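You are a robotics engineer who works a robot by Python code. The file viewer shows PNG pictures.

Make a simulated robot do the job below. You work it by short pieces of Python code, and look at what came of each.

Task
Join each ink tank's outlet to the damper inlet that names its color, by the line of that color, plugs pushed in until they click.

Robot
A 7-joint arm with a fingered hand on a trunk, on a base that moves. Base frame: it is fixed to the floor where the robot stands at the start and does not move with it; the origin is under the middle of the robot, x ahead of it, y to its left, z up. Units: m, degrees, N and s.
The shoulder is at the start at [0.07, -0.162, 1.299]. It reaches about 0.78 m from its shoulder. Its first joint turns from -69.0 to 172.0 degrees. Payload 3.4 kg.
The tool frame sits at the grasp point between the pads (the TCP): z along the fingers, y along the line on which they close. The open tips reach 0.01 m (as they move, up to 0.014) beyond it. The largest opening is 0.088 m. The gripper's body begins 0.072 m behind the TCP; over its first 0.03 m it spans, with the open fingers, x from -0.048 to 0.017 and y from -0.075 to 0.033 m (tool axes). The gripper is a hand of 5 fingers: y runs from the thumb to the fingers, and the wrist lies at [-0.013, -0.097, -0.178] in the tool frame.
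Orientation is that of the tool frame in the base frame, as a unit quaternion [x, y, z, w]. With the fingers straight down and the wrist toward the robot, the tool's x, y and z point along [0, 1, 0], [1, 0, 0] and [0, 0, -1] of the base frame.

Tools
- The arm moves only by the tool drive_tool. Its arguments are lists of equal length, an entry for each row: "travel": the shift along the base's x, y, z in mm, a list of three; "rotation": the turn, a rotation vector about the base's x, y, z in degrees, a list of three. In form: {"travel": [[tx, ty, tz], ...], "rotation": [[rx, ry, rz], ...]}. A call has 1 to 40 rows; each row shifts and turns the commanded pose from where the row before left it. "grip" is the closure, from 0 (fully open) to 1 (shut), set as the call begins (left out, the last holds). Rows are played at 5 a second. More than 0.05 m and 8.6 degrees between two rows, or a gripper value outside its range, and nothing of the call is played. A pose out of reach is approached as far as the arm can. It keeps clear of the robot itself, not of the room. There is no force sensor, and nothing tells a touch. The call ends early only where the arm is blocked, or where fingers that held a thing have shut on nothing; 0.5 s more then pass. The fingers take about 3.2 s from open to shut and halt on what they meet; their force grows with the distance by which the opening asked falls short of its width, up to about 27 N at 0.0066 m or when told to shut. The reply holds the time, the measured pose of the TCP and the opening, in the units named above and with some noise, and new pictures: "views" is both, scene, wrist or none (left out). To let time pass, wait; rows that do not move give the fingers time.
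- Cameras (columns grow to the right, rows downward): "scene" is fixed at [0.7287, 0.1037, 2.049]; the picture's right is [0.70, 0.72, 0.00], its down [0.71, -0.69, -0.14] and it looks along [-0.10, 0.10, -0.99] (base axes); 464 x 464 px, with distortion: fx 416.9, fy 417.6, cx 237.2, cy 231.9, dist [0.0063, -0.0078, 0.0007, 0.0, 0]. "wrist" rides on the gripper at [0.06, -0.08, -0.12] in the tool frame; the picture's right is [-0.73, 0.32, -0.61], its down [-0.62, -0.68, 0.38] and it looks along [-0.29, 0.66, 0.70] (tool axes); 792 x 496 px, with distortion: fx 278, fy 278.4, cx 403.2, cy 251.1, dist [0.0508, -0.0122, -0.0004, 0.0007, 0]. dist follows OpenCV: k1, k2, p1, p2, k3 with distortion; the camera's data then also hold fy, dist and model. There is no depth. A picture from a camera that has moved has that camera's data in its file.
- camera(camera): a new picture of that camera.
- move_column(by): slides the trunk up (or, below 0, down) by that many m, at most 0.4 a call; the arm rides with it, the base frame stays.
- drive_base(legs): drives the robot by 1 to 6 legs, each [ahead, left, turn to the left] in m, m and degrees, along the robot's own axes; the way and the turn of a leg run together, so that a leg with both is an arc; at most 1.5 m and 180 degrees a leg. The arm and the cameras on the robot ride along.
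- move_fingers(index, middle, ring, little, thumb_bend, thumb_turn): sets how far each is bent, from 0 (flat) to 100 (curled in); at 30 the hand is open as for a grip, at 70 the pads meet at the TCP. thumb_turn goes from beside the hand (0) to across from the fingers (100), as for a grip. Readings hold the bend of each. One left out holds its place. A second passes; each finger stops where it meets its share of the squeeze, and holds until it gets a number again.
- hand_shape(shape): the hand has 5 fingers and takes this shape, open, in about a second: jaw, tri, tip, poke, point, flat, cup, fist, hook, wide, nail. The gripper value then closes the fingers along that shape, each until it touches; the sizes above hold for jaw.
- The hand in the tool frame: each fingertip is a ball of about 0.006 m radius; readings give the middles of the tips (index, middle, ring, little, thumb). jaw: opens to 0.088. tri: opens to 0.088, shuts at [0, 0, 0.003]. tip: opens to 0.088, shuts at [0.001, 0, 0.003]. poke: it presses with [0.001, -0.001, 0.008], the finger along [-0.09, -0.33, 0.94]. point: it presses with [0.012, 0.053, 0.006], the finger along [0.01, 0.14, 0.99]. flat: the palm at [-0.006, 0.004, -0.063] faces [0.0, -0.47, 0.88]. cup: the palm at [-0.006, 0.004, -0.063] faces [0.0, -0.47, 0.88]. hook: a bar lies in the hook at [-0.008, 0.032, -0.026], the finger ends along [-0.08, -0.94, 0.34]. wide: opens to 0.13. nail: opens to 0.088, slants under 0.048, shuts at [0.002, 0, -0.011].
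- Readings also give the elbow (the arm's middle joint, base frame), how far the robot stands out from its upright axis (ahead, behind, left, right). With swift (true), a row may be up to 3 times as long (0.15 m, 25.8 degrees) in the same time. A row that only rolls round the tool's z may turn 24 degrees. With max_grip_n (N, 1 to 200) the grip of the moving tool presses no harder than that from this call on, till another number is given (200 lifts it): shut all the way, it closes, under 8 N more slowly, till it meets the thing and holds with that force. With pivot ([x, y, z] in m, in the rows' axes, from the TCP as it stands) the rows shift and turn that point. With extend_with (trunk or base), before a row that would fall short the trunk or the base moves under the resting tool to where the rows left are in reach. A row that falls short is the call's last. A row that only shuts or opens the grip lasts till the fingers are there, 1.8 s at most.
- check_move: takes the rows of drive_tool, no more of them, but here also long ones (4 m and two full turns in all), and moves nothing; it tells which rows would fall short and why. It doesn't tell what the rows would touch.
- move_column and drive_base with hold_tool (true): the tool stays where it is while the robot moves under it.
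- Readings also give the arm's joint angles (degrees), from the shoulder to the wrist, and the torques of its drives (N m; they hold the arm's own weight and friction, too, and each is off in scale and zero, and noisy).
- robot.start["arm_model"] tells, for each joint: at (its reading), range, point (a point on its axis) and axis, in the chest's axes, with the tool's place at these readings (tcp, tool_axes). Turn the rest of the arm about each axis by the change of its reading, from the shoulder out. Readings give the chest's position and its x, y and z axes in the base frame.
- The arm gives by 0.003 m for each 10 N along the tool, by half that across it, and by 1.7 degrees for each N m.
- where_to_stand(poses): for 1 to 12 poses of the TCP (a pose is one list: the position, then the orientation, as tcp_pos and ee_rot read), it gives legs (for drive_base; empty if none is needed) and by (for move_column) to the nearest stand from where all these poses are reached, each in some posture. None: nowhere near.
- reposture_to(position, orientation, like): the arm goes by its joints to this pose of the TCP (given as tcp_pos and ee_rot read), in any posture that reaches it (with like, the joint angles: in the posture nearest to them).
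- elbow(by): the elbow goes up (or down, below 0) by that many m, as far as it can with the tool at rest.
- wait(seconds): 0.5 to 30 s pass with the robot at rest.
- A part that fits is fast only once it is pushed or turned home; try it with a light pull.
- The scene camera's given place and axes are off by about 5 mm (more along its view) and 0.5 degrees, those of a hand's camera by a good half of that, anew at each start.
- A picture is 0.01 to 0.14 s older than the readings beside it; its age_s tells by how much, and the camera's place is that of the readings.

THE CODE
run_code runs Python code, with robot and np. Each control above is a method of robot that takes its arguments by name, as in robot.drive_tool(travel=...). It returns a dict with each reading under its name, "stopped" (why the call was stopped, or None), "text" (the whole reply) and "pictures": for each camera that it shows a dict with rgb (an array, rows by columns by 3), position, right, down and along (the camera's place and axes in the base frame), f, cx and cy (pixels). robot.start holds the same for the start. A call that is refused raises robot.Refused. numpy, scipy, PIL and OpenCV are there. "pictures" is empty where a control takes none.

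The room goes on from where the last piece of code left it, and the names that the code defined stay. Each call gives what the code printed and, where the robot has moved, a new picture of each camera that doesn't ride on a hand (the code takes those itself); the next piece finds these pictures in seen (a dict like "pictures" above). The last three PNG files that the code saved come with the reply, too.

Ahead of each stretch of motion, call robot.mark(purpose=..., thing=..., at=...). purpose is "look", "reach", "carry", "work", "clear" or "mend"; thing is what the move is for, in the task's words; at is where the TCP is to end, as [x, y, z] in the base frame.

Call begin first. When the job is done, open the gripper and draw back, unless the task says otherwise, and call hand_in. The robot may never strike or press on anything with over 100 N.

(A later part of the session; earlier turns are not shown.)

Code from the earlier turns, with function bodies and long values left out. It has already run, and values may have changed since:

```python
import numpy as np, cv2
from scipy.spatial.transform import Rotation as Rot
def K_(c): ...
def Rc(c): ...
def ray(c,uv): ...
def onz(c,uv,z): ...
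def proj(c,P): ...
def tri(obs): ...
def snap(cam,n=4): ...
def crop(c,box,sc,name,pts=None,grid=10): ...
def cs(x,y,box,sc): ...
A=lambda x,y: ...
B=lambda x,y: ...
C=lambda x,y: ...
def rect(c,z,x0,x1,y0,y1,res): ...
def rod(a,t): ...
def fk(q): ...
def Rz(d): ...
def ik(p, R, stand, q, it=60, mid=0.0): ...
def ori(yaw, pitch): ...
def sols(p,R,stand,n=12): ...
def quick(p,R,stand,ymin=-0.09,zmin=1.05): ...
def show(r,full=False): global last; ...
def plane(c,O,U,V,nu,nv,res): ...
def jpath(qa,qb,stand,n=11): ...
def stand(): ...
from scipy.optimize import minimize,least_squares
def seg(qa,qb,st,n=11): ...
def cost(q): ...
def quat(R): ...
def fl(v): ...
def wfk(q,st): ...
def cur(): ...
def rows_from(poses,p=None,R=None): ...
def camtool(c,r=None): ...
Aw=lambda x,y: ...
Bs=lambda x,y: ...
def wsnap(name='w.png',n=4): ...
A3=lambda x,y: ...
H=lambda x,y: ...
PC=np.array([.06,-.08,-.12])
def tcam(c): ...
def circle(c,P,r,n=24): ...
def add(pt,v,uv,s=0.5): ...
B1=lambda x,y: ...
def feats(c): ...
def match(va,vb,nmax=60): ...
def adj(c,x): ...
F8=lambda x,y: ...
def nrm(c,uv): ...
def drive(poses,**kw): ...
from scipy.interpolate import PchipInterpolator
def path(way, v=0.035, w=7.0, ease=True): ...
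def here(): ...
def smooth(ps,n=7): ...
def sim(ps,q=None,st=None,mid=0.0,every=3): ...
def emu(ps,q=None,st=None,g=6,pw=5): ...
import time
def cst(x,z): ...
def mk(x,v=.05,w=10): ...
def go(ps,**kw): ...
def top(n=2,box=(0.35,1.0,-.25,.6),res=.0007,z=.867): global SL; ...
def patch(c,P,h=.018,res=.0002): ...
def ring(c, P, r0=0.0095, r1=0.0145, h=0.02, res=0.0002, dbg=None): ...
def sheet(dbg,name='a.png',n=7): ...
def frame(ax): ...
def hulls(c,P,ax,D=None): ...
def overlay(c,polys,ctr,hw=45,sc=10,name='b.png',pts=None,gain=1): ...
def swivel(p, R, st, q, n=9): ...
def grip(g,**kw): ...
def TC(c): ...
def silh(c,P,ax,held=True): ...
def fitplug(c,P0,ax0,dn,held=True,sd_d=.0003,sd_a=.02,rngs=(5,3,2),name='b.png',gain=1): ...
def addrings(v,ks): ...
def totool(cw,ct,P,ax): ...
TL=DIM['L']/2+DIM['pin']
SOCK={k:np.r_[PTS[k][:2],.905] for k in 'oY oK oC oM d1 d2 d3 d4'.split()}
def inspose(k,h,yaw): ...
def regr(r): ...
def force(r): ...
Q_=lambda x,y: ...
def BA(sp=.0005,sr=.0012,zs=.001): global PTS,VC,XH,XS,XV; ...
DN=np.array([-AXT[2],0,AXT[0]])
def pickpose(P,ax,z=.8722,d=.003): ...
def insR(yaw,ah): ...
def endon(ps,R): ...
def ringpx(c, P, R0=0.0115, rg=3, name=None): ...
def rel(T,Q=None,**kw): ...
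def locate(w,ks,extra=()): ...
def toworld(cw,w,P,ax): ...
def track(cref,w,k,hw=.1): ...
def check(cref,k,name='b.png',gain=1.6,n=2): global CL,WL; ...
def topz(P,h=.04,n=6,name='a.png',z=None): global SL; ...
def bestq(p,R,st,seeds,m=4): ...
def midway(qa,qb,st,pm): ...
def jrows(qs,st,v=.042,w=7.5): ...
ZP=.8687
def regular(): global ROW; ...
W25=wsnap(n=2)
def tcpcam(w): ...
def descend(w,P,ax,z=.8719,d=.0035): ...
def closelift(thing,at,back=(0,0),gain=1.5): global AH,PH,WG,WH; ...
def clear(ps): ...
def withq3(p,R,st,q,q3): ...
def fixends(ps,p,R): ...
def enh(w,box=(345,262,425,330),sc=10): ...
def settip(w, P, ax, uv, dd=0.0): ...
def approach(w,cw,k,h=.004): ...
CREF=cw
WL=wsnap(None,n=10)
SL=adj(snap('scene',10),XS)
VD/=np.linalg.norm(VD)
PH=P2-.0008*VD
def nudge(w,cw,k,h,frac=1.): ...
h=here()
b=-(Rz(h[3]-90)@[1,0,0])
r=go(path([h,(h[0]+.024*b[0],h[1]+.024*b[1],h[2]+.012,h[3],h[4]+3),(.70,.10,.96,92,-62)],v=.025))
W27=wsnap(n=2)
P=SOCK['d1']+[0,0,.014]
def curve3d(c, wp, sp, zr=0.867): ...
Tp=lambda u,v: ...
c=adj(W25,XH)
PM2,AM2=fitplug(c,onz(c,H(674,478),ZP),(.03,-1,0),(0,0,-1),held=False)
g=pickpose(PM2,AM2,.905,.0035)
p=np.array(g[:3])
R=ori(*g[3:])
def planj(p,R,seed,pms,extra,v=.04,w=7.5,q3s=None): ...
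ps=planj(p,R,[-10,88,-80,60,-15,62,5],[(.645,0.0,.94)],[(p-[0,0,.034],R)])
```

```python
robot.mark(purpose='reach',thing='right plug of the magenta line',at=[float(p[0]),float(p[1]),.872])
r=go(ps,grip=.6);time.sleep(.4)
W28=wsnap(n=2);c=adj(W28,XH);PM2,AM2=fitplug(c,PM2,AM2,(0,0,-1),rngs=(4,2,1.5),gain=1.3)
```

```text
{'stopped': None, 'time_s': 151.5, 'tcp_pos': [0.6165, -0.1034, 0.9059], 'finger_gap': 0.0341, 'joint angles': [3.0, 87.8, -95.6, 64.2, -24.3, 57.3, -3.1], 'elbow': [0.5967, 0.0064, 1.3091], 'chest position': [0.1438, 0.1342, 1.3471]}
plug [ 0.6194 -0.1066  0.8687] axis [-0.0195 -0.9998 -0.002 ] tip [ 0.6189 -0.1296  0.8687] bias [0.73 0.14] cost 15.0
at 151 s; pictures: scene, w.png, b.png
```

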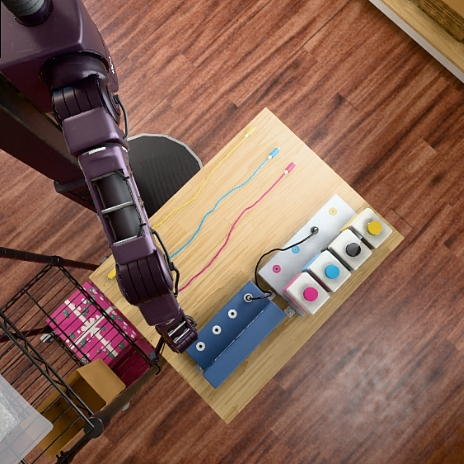

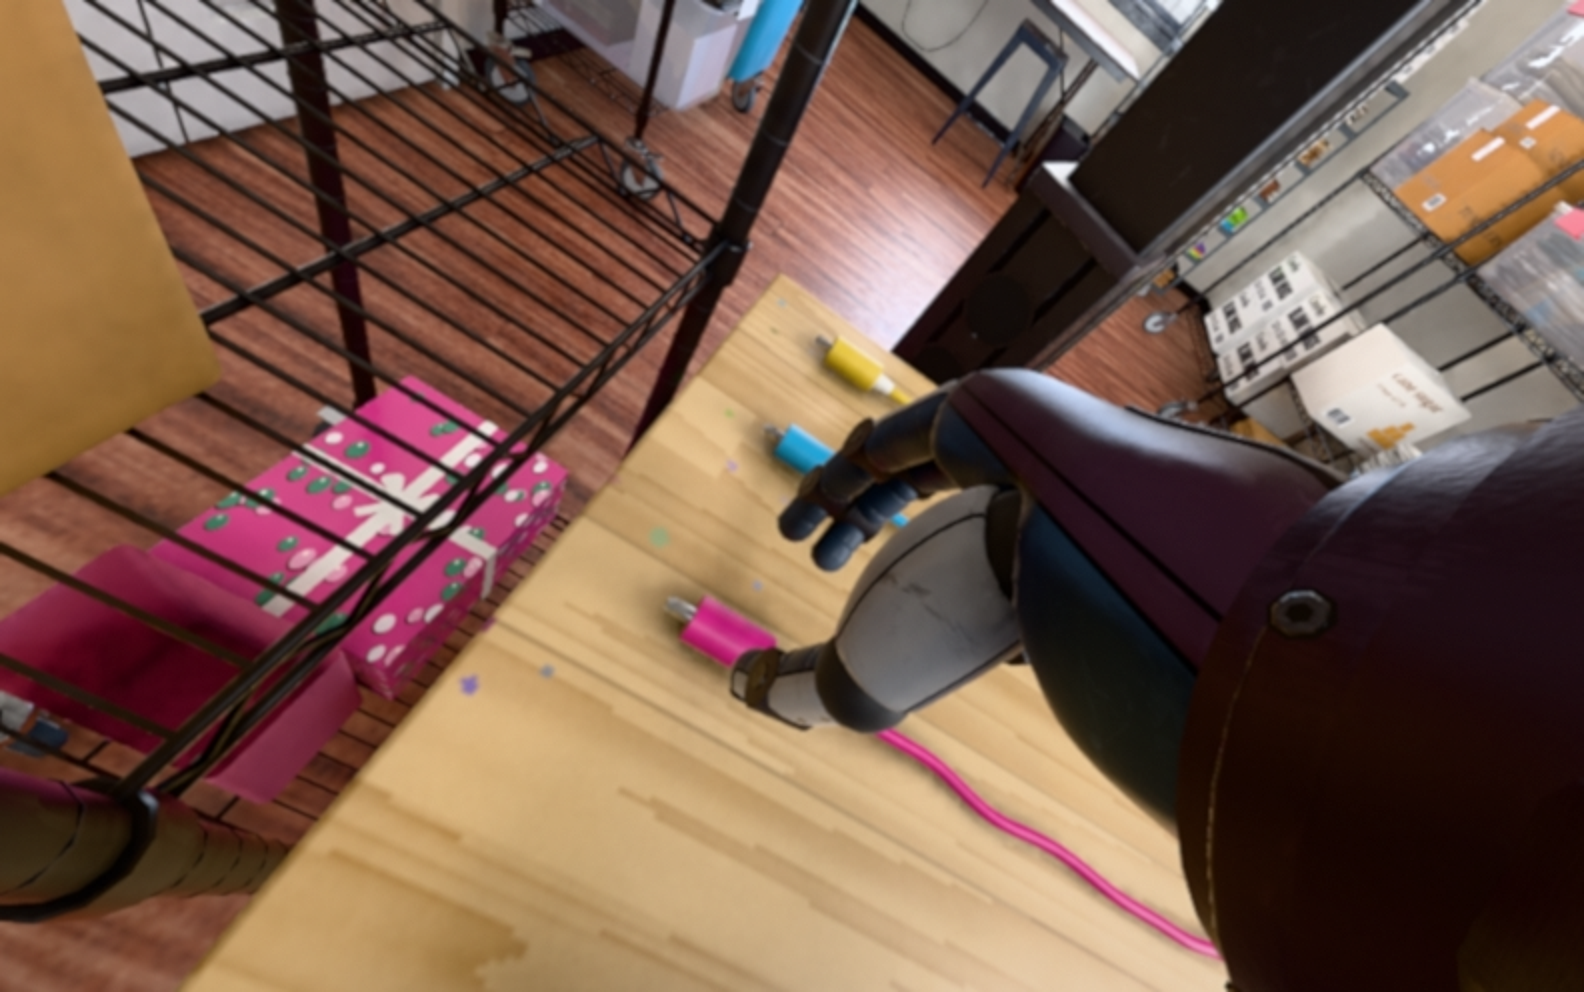

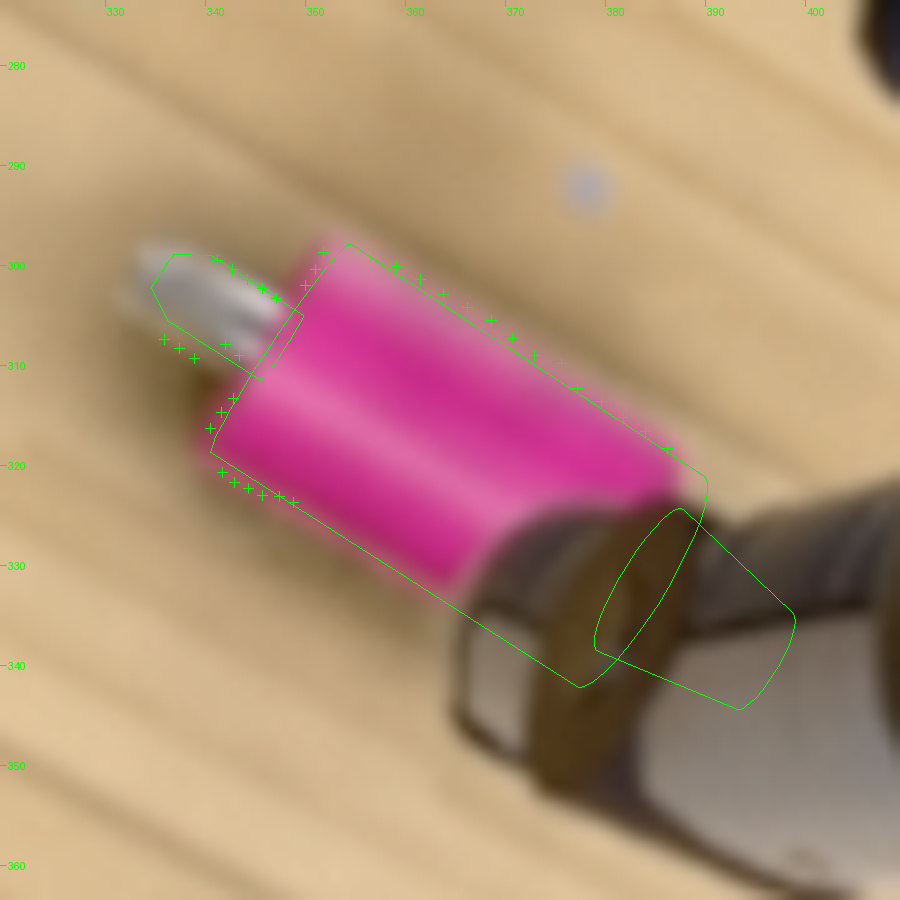

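```python
r=descend(W28,(.6194,-.1075,ZP),np.array([.01,-1,0]),z=.872)
if r['stopped'] is None and force(r)[1][2]<2.5: closelift('magenta line plug to the damper inlet MAGENTA',SOCK['d3']+[-.003,0,.016],(0,4))
```

```text
[  1.9129  -0.6114 -33.4545] [-0.0546 -0.1102 -0.4283]
{'stopped': None, 'time_s': 152.5, 'tcp_pos': [0.6187, -0.1027, 0.8723], 'finger_gap': 0.0341, 'joint angles': [2.1, 80.4, -95.4, 54.1, -22.3, 59.8, -4.6], 'elbow': [0.59, 0.0098, 1.2658], 'chest position': [0.1436, 0.1343, 1.3471]}
F [-0.4 -0.3  0.4]
{'stopped': None, 'time_s': 154.5, 'tcp_pos': [0.6192, -0.1038, 0.8724], 'finger_gap': 0.0082, 'joint angles': [2.0, 80.2, -95.4, 53.8, -22.2, 59.9, -4.7], 'elbow': [0.5888, 0.0107, 1.263], 'chest position': [0.1434, 0.1342, 1.3471]}
[[0.0067, 0.01, 0.0034], [-0.0094, 0.0097, 0.003], [-0.0213, -0.0072, -0.0506], [-0.0302, -0.0068, -0.0557], [-0.0004, -0.013, 0.0029]] [-0.19, 13.58, 0.37, -1.99, -0.01, 0.45, -0.1]
z 0.8722957460799721 0.8723 [ 0.6191 -0.103   0.8726]
plug [ 0.0019 -0.0012  0.004 ] axis [0.9829 0.0386 0.1802] tip [ 0.0245 -0.0003  0.0081] bias [0.18 0.66] cost 8.5
{'stopped': None, 'time_s': 155.6, 'tcp_pos': [0.6175, -0.1006, 0.9071], 'finger_gap': 0.0079, 'joint angles': [2.7, 88.0, -94.9, 64.1, -24.3, 57.6, -2.7], 'elbow': [0.5955, 0.0086, 1.3081], 'chest position': [0.1436, 0.1343, 1.347]}
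F [-0.2 -0.7 -0.1]
plug [ 0.0026 -0.0013  0.0041] axis [0.9837 0.0251 0.1779] tip [ 0.0252 -0.0007  0.0082] bias [ 0.16 -0.45] cost 12.1
at 156 s; pictures: scene, c.png, b.png
```

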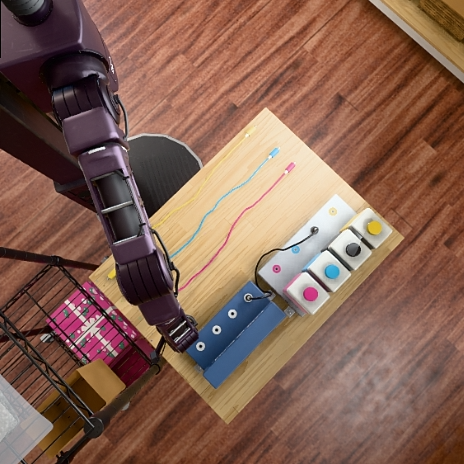

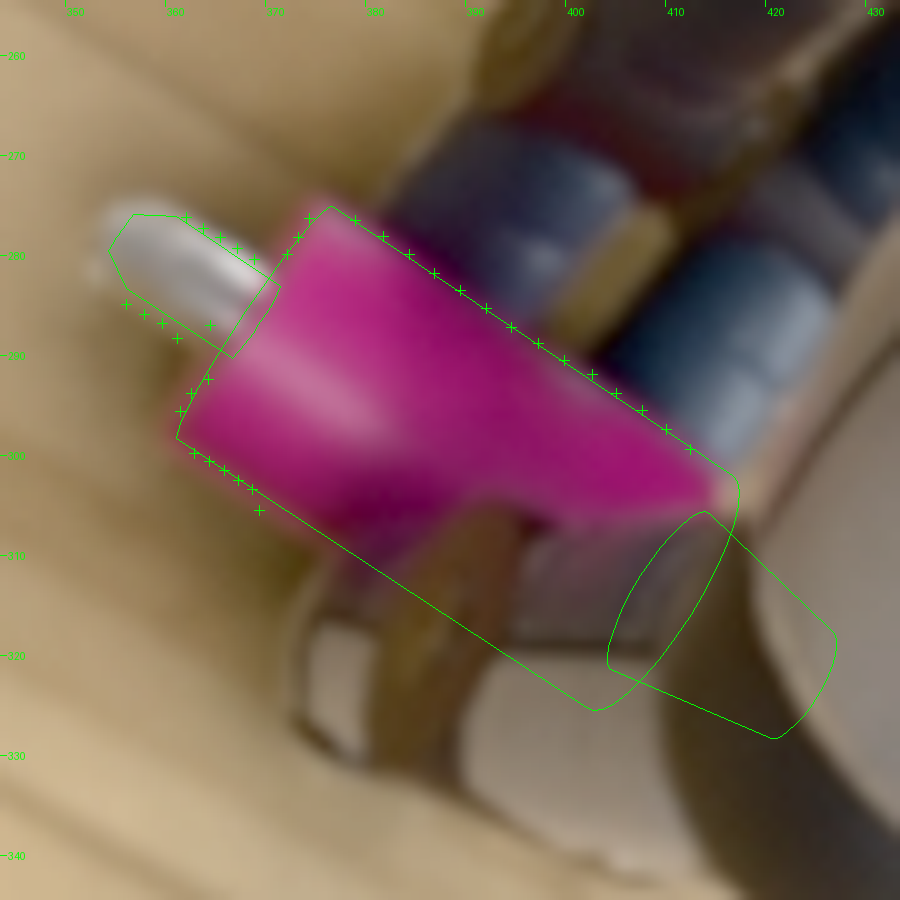

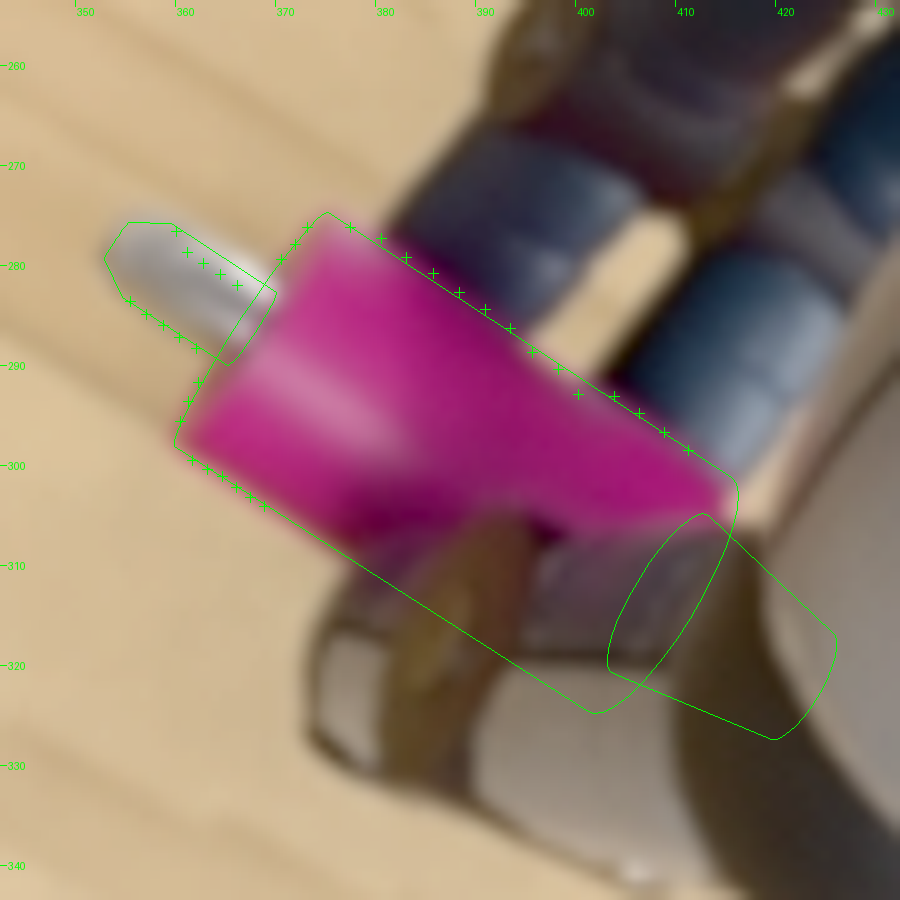

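```python
PH=PH-.0008*VD;AH=np.array([.986,.015,.165]);AH/=np.linalg.norm(AH)
YAW=82;p,R=inspose('d3',.04,YAW)
ps=planj(p,R,[-30,90,-55,85,-60,-70,90],[(.67,-.05,.975),(.68,-.05,.99),(.66,-.06,.96)],[inspose('d3',-.02,YAW)],.03,6.5,[-55,-40])
if ps and clear(ps).min()>.02:
    r=go(ps);print(r['fingertips'])
    time.sleep(.6);W29=wsnap(n=5);top()
    P2,A2=fitplug(TC(W29),PH,AH,DN,rngs=(4,2,1.5),gain=1.6)
```

```text
[-42.  79. -55.  81. -60. -88.  99.] [-19. 111. -76. 106. -41.  -0.  50.] 25 [0.052 0.05 ] box [ 0.611 -0.106  0.916] [0.77  0.028 0.975] camz 0.934 every row is in reach
{'stopped': None, 'time_s': 161.4, 'tcp_pos': [0.7669, -0.0045, 0.9699], 'finger_gap': 0.0075, 'joint angles': [-58.1, 73.5, -30.5, 80.0, -68.0, -81.3, 96.0], 'elbow': [0.5557, -0.0536, 1.274], 'chest position': [0.1436, 0.1339, 1.3485]}
[[0.007, 0.0077, 0.0031], [-0.005, 0.0104, 0.0034], [-0.0216, -0.0029, -0.0549], [-0.0305, -0.0032, -0.0606], [-0.0022, -0.013, 0.0039]]
plug [ 0.0019 -0.0019  0.0033] axis [ 0.9815 -0.0818  0.1731] tip [ 0.0245 -0.0037  0.0073] bias [0.38 0.49] cost 10.3
at 162 s; pictures: scene, w.png, a.png, b.png
```

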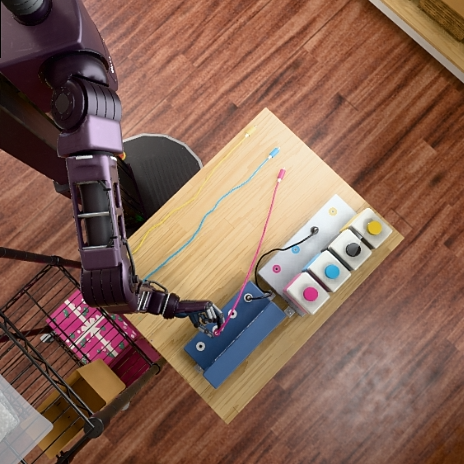

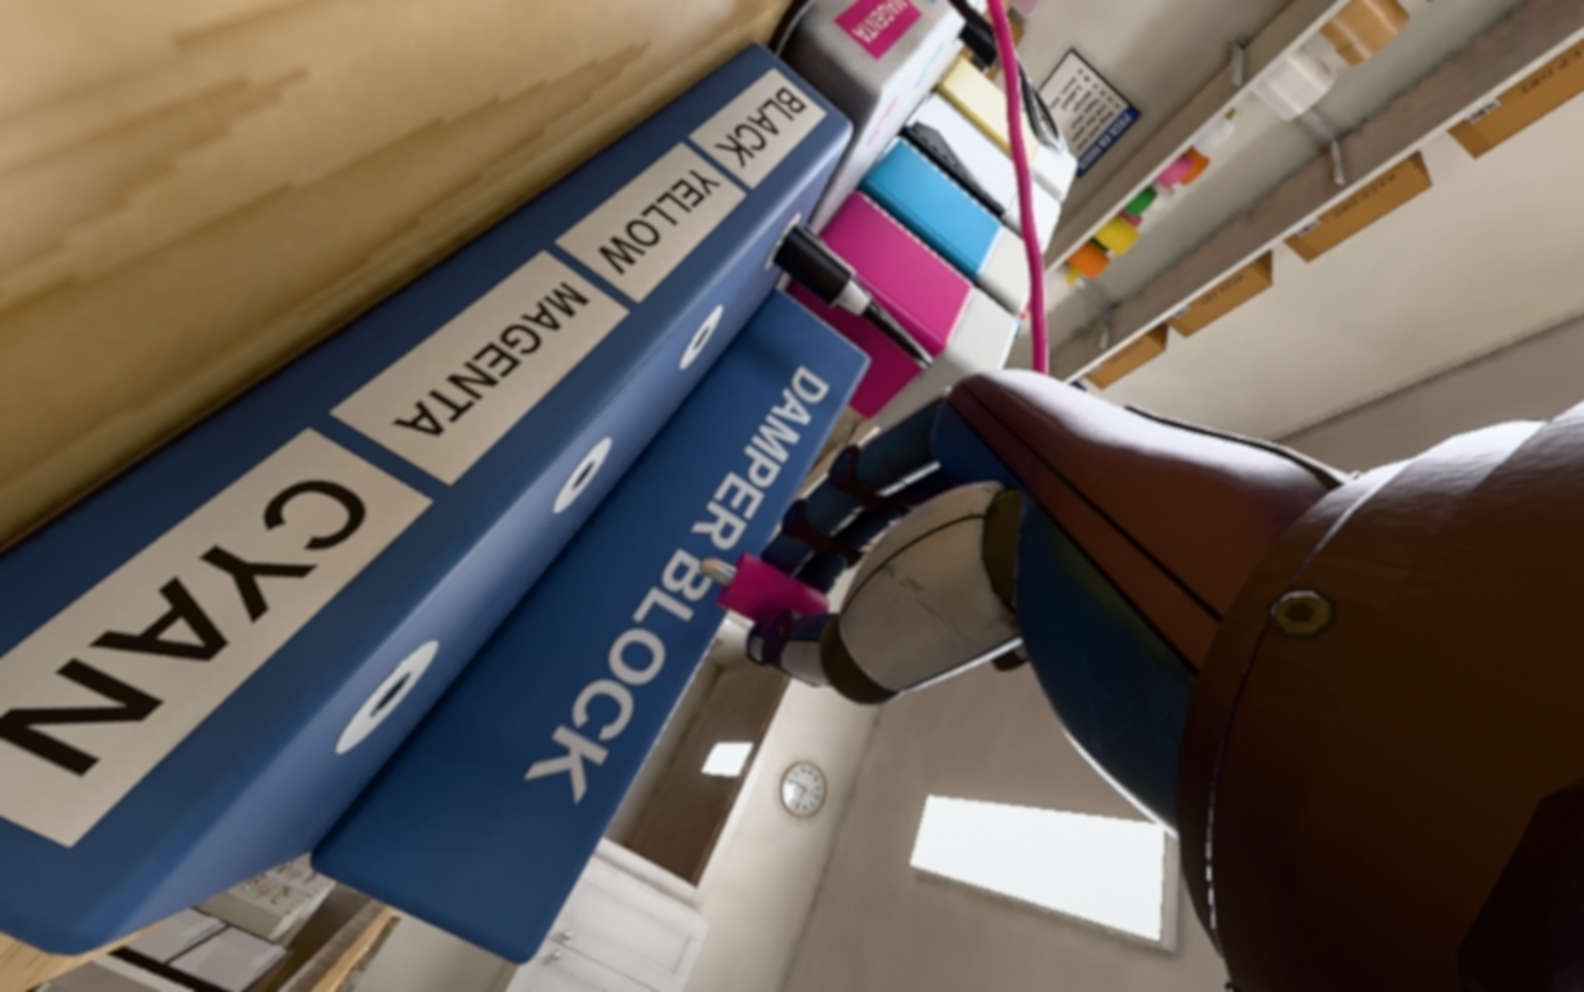

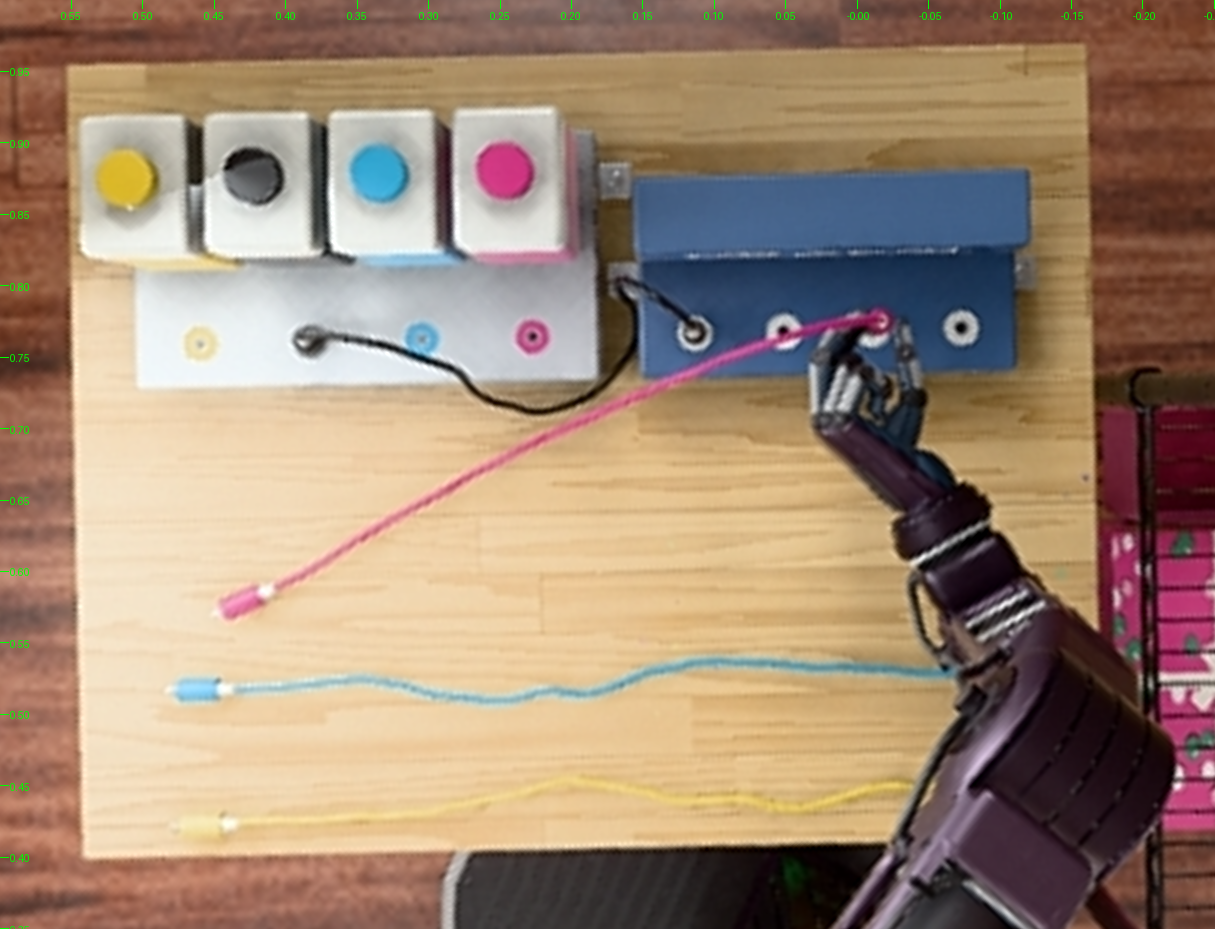

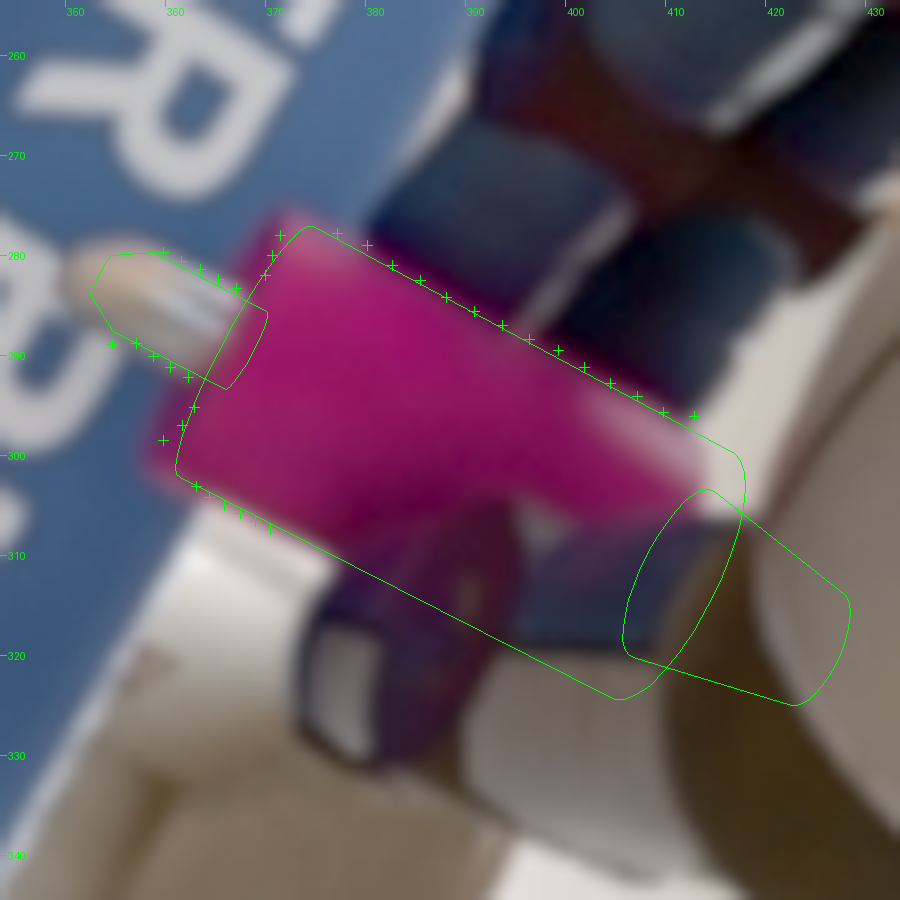

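```python
P2,A2=fitplug(TC(W29),P2+.002*A2,A2,DN,rngs=(2,1.5,1.5),gain=1.6,name='c.png');PH,AH=P2,A2
cw=locate(W29,['d2','d3','d4']);Pw,aw=toworld(cw,W29,PH,AH);print((Pw+TL*aw-SOCK['d3'])*1000,aw)
SL=adj(snap('scene',10),XS);overlay(SL,hulls(SL,Pw,aw),proj(SL,Pw),14,32,'a.png',pts=proj(SL,SOCK['d3']),gain=1.5)
def approach(w,cw,k,h=.004,frac=.5):
    Pw,aw=toworld(cw,w,PH,AH);tcp,_=toworld(cw,w,np.zeros(3),AH);rv=frac*np.cross(aw,[0,0,-1.])
    if np.linalg.norm(rv)<.01: rv*=0
    M=Rot.from_rotvec(rv).as_matrix();tip=tcp+M@(Pw+TL*aw-tcp);D=(SOCK[k]+[0,0,h]-tip)*1000;dr=np.degrees(rv);print('move',D,dr,'cam at home',(tcp+M@(cw['position']-tcp))[2]+D[2]/1000-h-.015)
    return rel([[D[0]*.5,D[1]*.5,D[2]*.25],[D[0]*.5,D[1]*.5,D[2]*.37],[0,0,D[2]*.26],[0,0,D[2]*.12]],[dr*.5,dr*.5,dr*0,dr*0])
CREF=cw;r=approach(W29,cw,'d3',frac=.4);time.sleep(.4)
e=check(CREF,'d3',n=3)
```

```text
plug [ 0.0033 -0.0021  0.0035] axis [ 0.9826 -0.0756  0.1698] tip [ 0.0259 -0.0038  0.0074] bias [0.44 0.42] cost 13.0
pose corr [ 0.27  0.14  1.17  0.13 -0.48  0.32] res [-0.1  0.1 -0.1  0.1  0.2 -0.1]
[ 2.3998 -1.3794 38.1709] [-0.0047 -0.0893 -0.996 ]
move [ -2.4507   0.4234 -34.0297] [ 2.0462 -0.1088  0.    ] cam at home 0.877169615357499
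{'stopped': None, 'time_s': 163.6, 'tcp_pos': [0.7656, -0.003, 0.9357], 'finger_gap': 0.0088, 'joint angles': [-51.0, 63.4, -26.9, 70.5, -78.0, -74.2, 97.7], 'elbow': [0.5217, -0.068, 1.2321], 'chest position': [0.1423, 0.1331, 1.3487]}
F [-1.  -0.   0.5]
track n 69 corr [-0.29 -0.11  1.22  1.74  0.25 -0.72] med res 0.04
tip-socket mm [ 0.71 -0.49  3.67] [-0.0043 -0.0547 -0.9985]
at 164 s; pictures: scene, c.png, a.png, b.png
```

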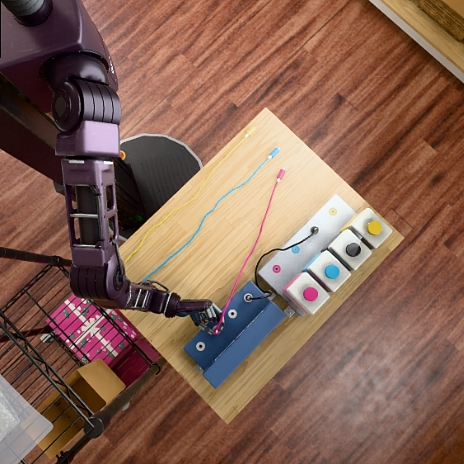

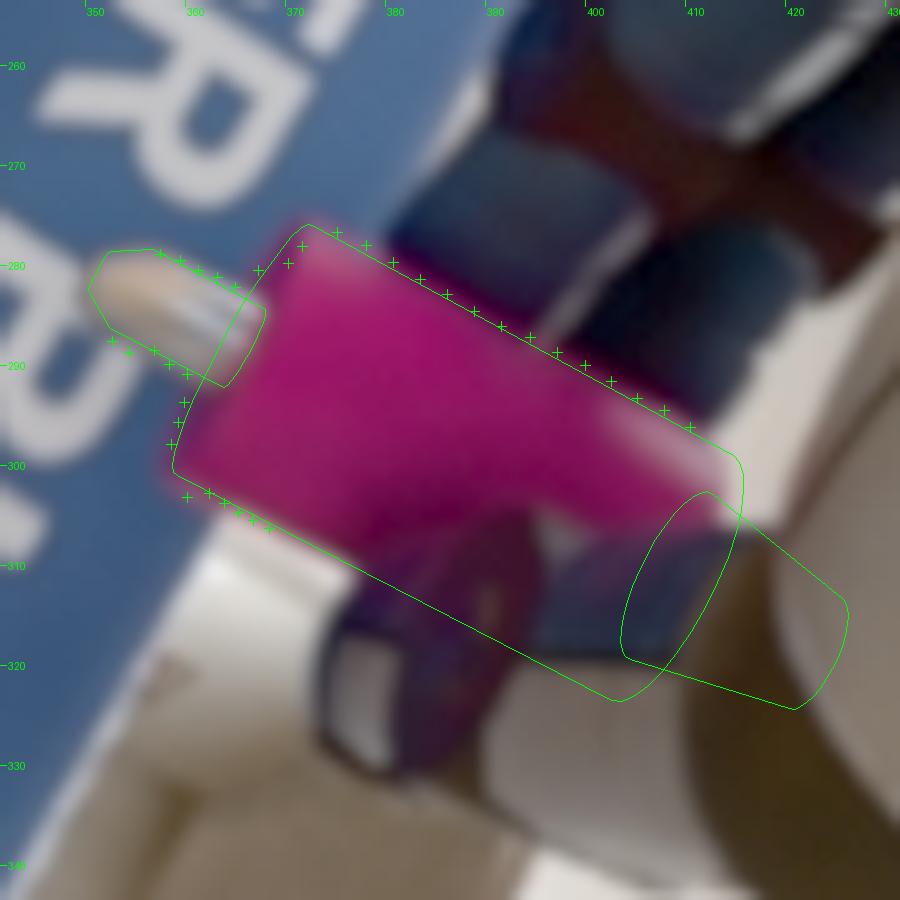

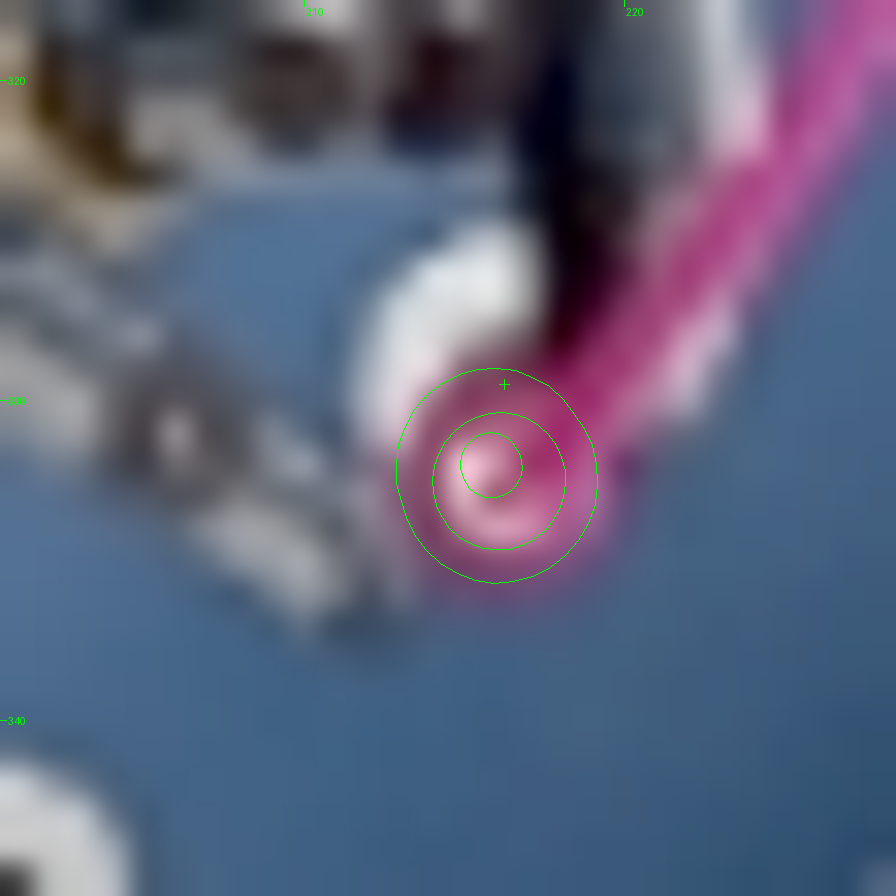

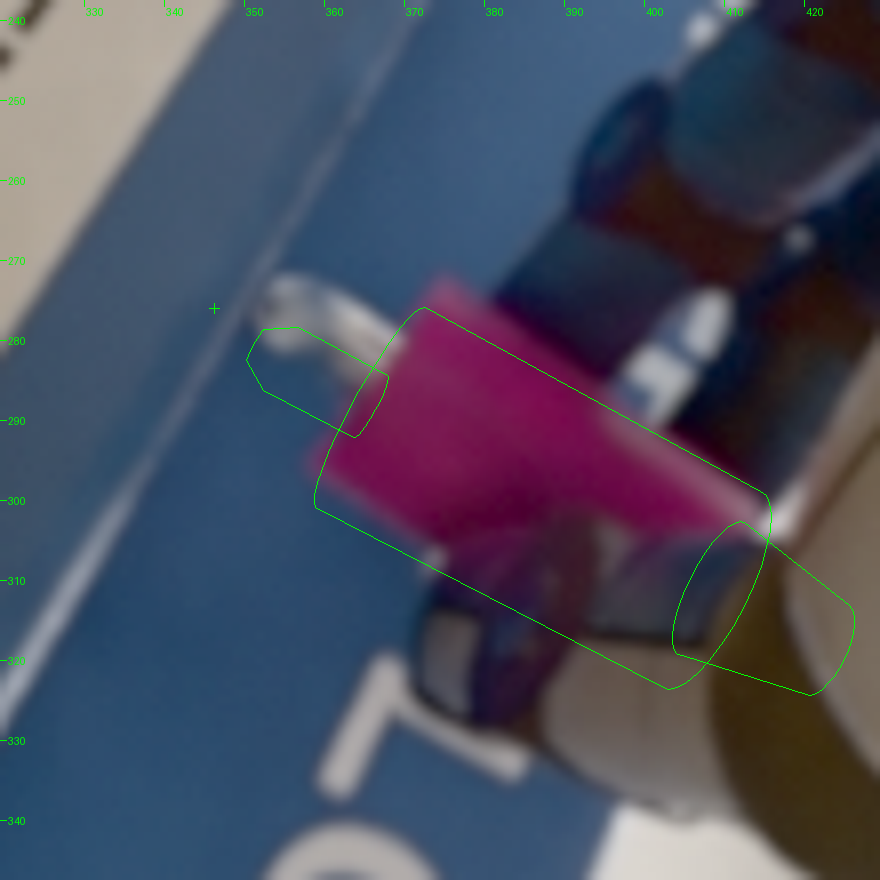

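```python
def refit(w,uv=None,name='c.png',gain=1.6):
    global PH,AH
    P,a=PH,AH
    if uv is not None:
        ct=TC(w);s=least_squares(lambda x:proj(ct,P+x[0]*a+[0,x[1]*.008,0]+(TL-.0026)*(a+[0,x[1],0]))-uv,[0,0]).x
        P=P+s[0]*a+[0,s[1]*.008,0];a=a+[0,s[1],0]
    PH,AH=fitplug(TC(w),P,a,DN,rngs=(2.5,1.5,1.5),gain=gain,name=name,sd_d=.0001,sd_a=.005)
Wp=WL;WL=wsnap(None,n=4);CL=track(CREF,WL,'d3');print(np.abs(Wp['rgb'][262:330,345:425].astype(float)-WL['rgb'][262:330,345:425]).mean())
refit(WL,(355.5,276.3))
r=nudge(WL,CL,'d3',.0005,0);time.sleep(.3)
e=check(CREF,'d3',n=3)
```

```text
track n 69 corr [-0.29 -0.11  1.22  1.74  0.25 -0.71] med res 0.04
2.2816789215686275
plug [ 0.0032 -0.0016  0.0035] axis [0.9825 0.0759 0.1701] tip [0.0258 0.0002 0.0074] bias [0.75 0.02] cost 11.7
move [-1.2627 -3.4663 -3.3079] [-0.  0.  0.]
{'stopped': None, 'time_s': 164.9, 'tcp_pos': [0.764, -0.0065, 0.9331], 'finger_gap': 0.0082, 'joint angles': [-50.5, 62.7, -27.4, 69.3, -78.8, -74.2, 98.5], 'elbow': [0.5194, -0.0699, 1.2291], 'chest position': [0.1422, 0.1336, 1.3487]}
F [-0.7  1.5  1. ]
track n 69 corr [-0.26 -0.27  0.52  0.92 -0.1  -0.77] med res 0.03
tip-socket mm [-0.13  0.53  1.04] [ 0.0168  0.0965 -0.9952]
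at 165 s; pictures: scene, c.png, b.png
```

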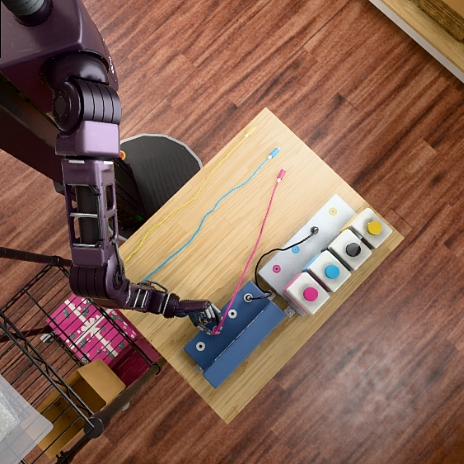

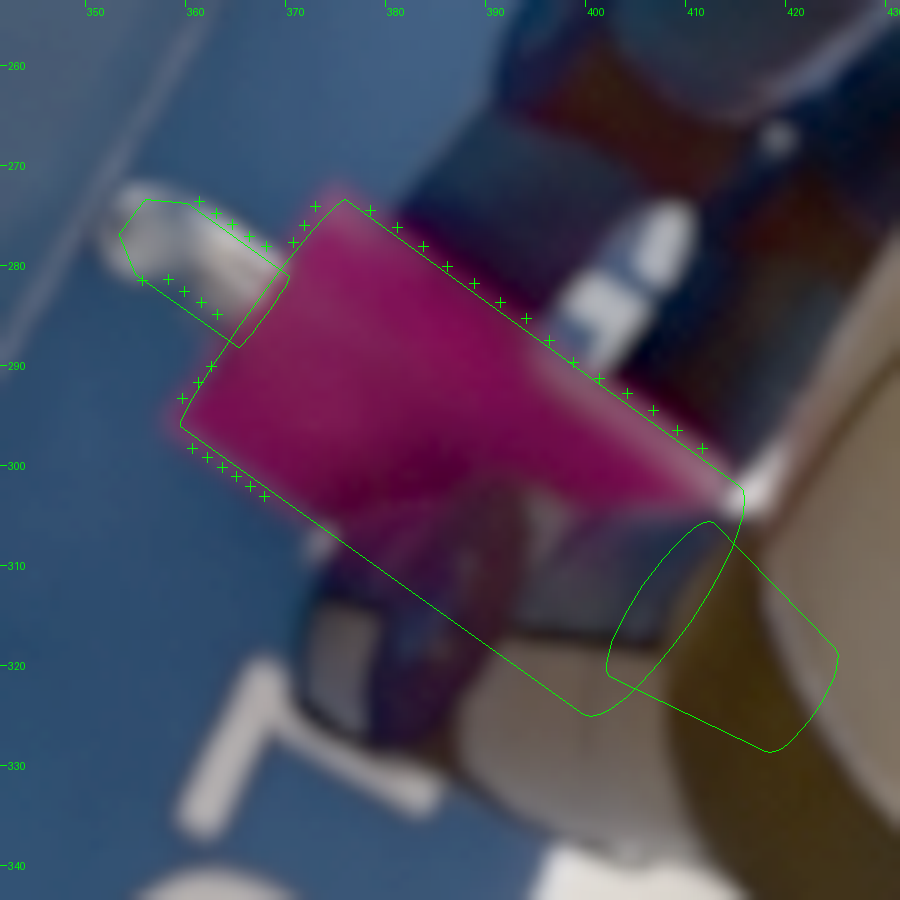

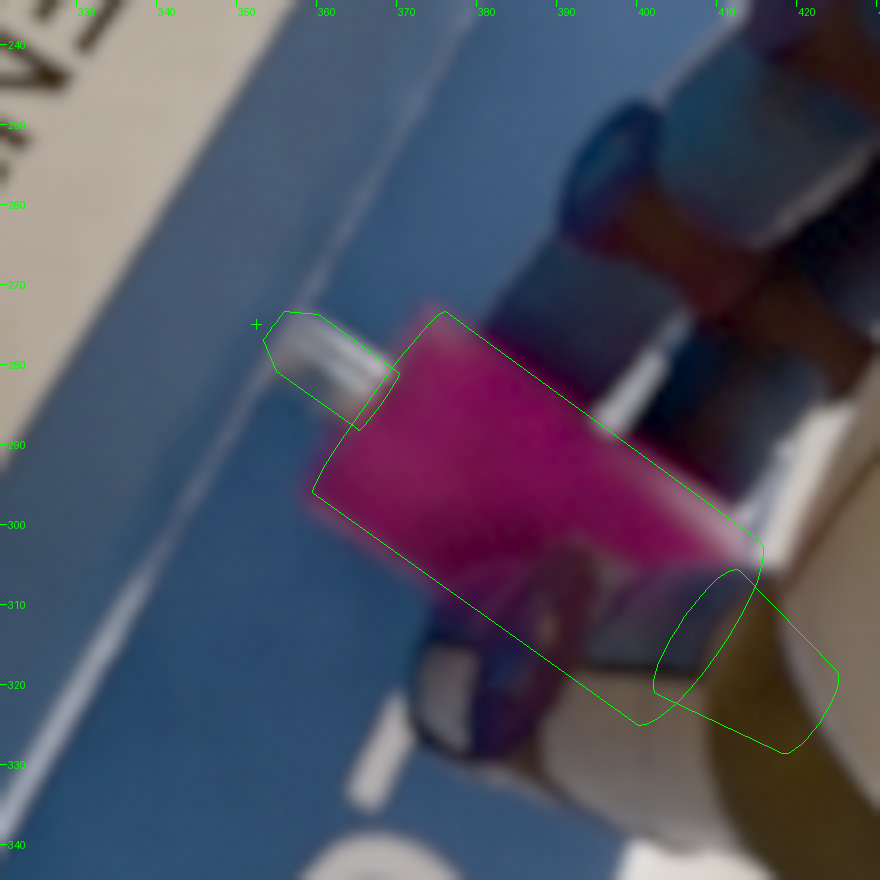

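```python
import inspect
robot.mark(purpose='work',thing='magenta line plug into the MAGENTA damper inlet',at=fl(np.array(last['tcp_pos'])+[0,0,-.016]))
r=rel([[0,0,-3.5],[0,0,-3.2]]);e=check(CREF,'d3')
```

```text
{'stopped': None, 'time_s': 165.8, 'tcp_pos': [0.7633, -0.0073, 0.9278], 'finger_gap': 0.0082, 'joint angles': [-48.6, 61.5, -28.0, 67.1, -80.0, -73.5, 99.3], 'elbow': [0.5154, -0.0695, 1.2224], 'chest position': [0.1405, 0.1352, 1.3485]}
F [-0.4  2.5  7.6]
track n 69 corr [-0.93  0.42  0.53  0.29  0.24 -0.22] med res 0.03
tip-socket mm [-0.01  0.63 -3.56] [ 0.0203  0.0979 -0.995 ]
at 166 s; pictures: scene, b.png
```

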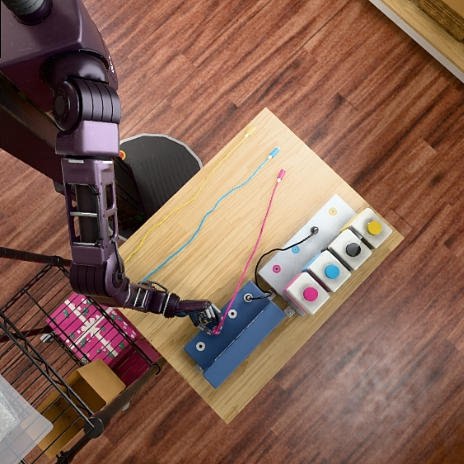

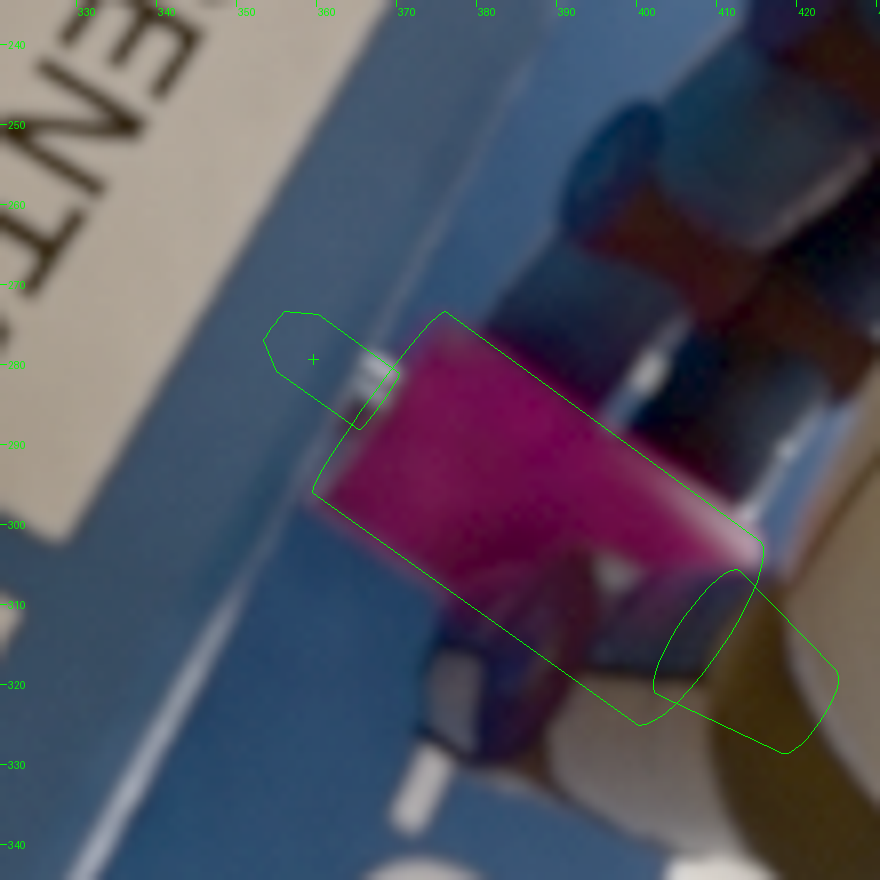

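```python
r=rel([[0,0.2,-3.5],[0,0.2,-3.5]]);e=check(CREF,'d3')
```

```text
{'stopped': None, 'time_s': 166.9, 'tcp_pos': [0.7631, -0.0054, 0.921], 'finger_gap': 0.0081, 'joint angles': [-46.4, 60.1, -28.7, 64.7, -81.4, -72.7, 100.0], 'elbow': [0.5129, -0.0677, 1.2152], 'chest position': [0.1407, 0.1346, 1.3468]}
F [-0.6  4.1  9.3]
track n 70 corr [-0.01  0.64  0.33  0.05  0.27  0.73] med res 0.02
tip-socket mm [  0.49   1.92 -10.06] [ 0.0237  0.0988 -0.9948]
at 167 s; pictures: scene, b.png
```

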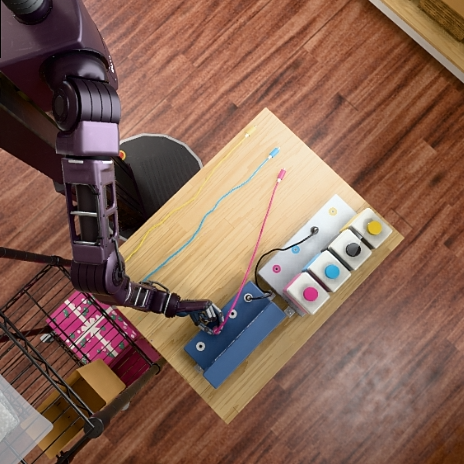

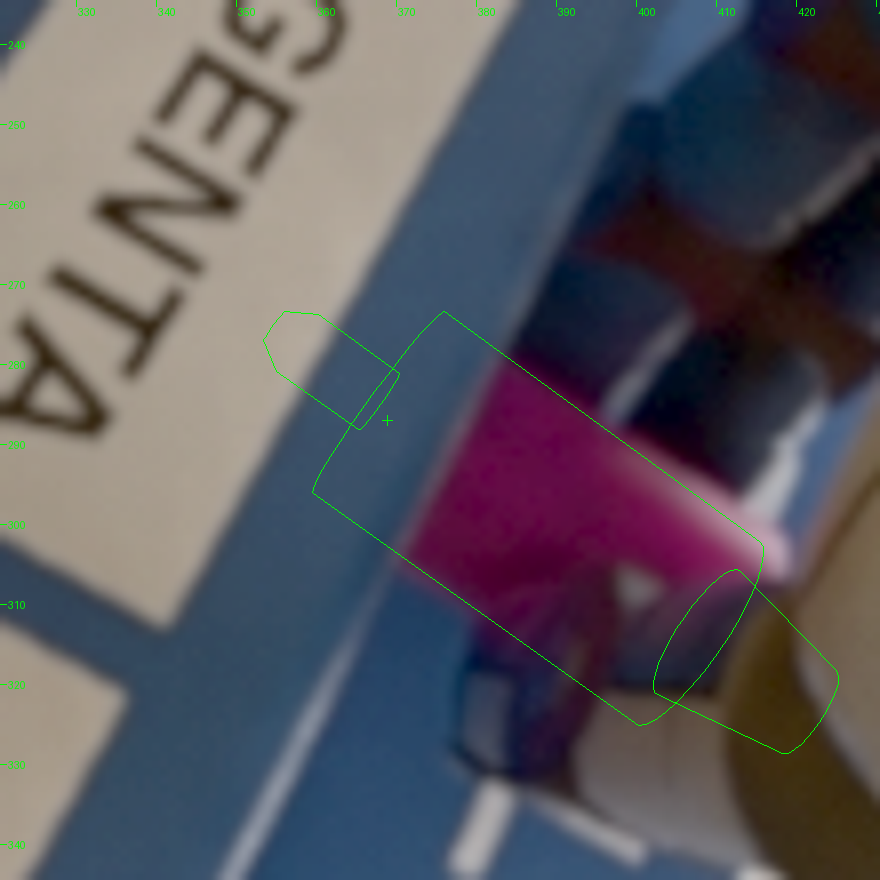

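```python
r=rel([[0,0,-2.3],[0,0,-2.2]]);e=check(CREF,'d3');print(CL['position'])
```

```text
{'stopped': None, 'time_s': 167.8, 'tcp_pos': [0.7637, -0.0062, 0.9186], 'finger_gap': 0.0084, 'joint angles': [-45.4, 59.4, -29.1, 63.3, -82.2, -72.4, 100.7], 'elbow': [0.5107, -0.0682, 1.2126], 'chest position': [0.1405, 0.1347, 1.3481]}
F [-0.3  3.8 13.3]
track n 69 corr [ 0.83  0.78 -0.32  1.35  0.73  1.22] med res 0.04
tip-socket mm [  0.43   2.09 -12.9 ] [ 0.0212  0.0999 -0.9948]
[ 0.6258 -0.0685  0.8785]
at 168 s; pictures: scene, b.png
```

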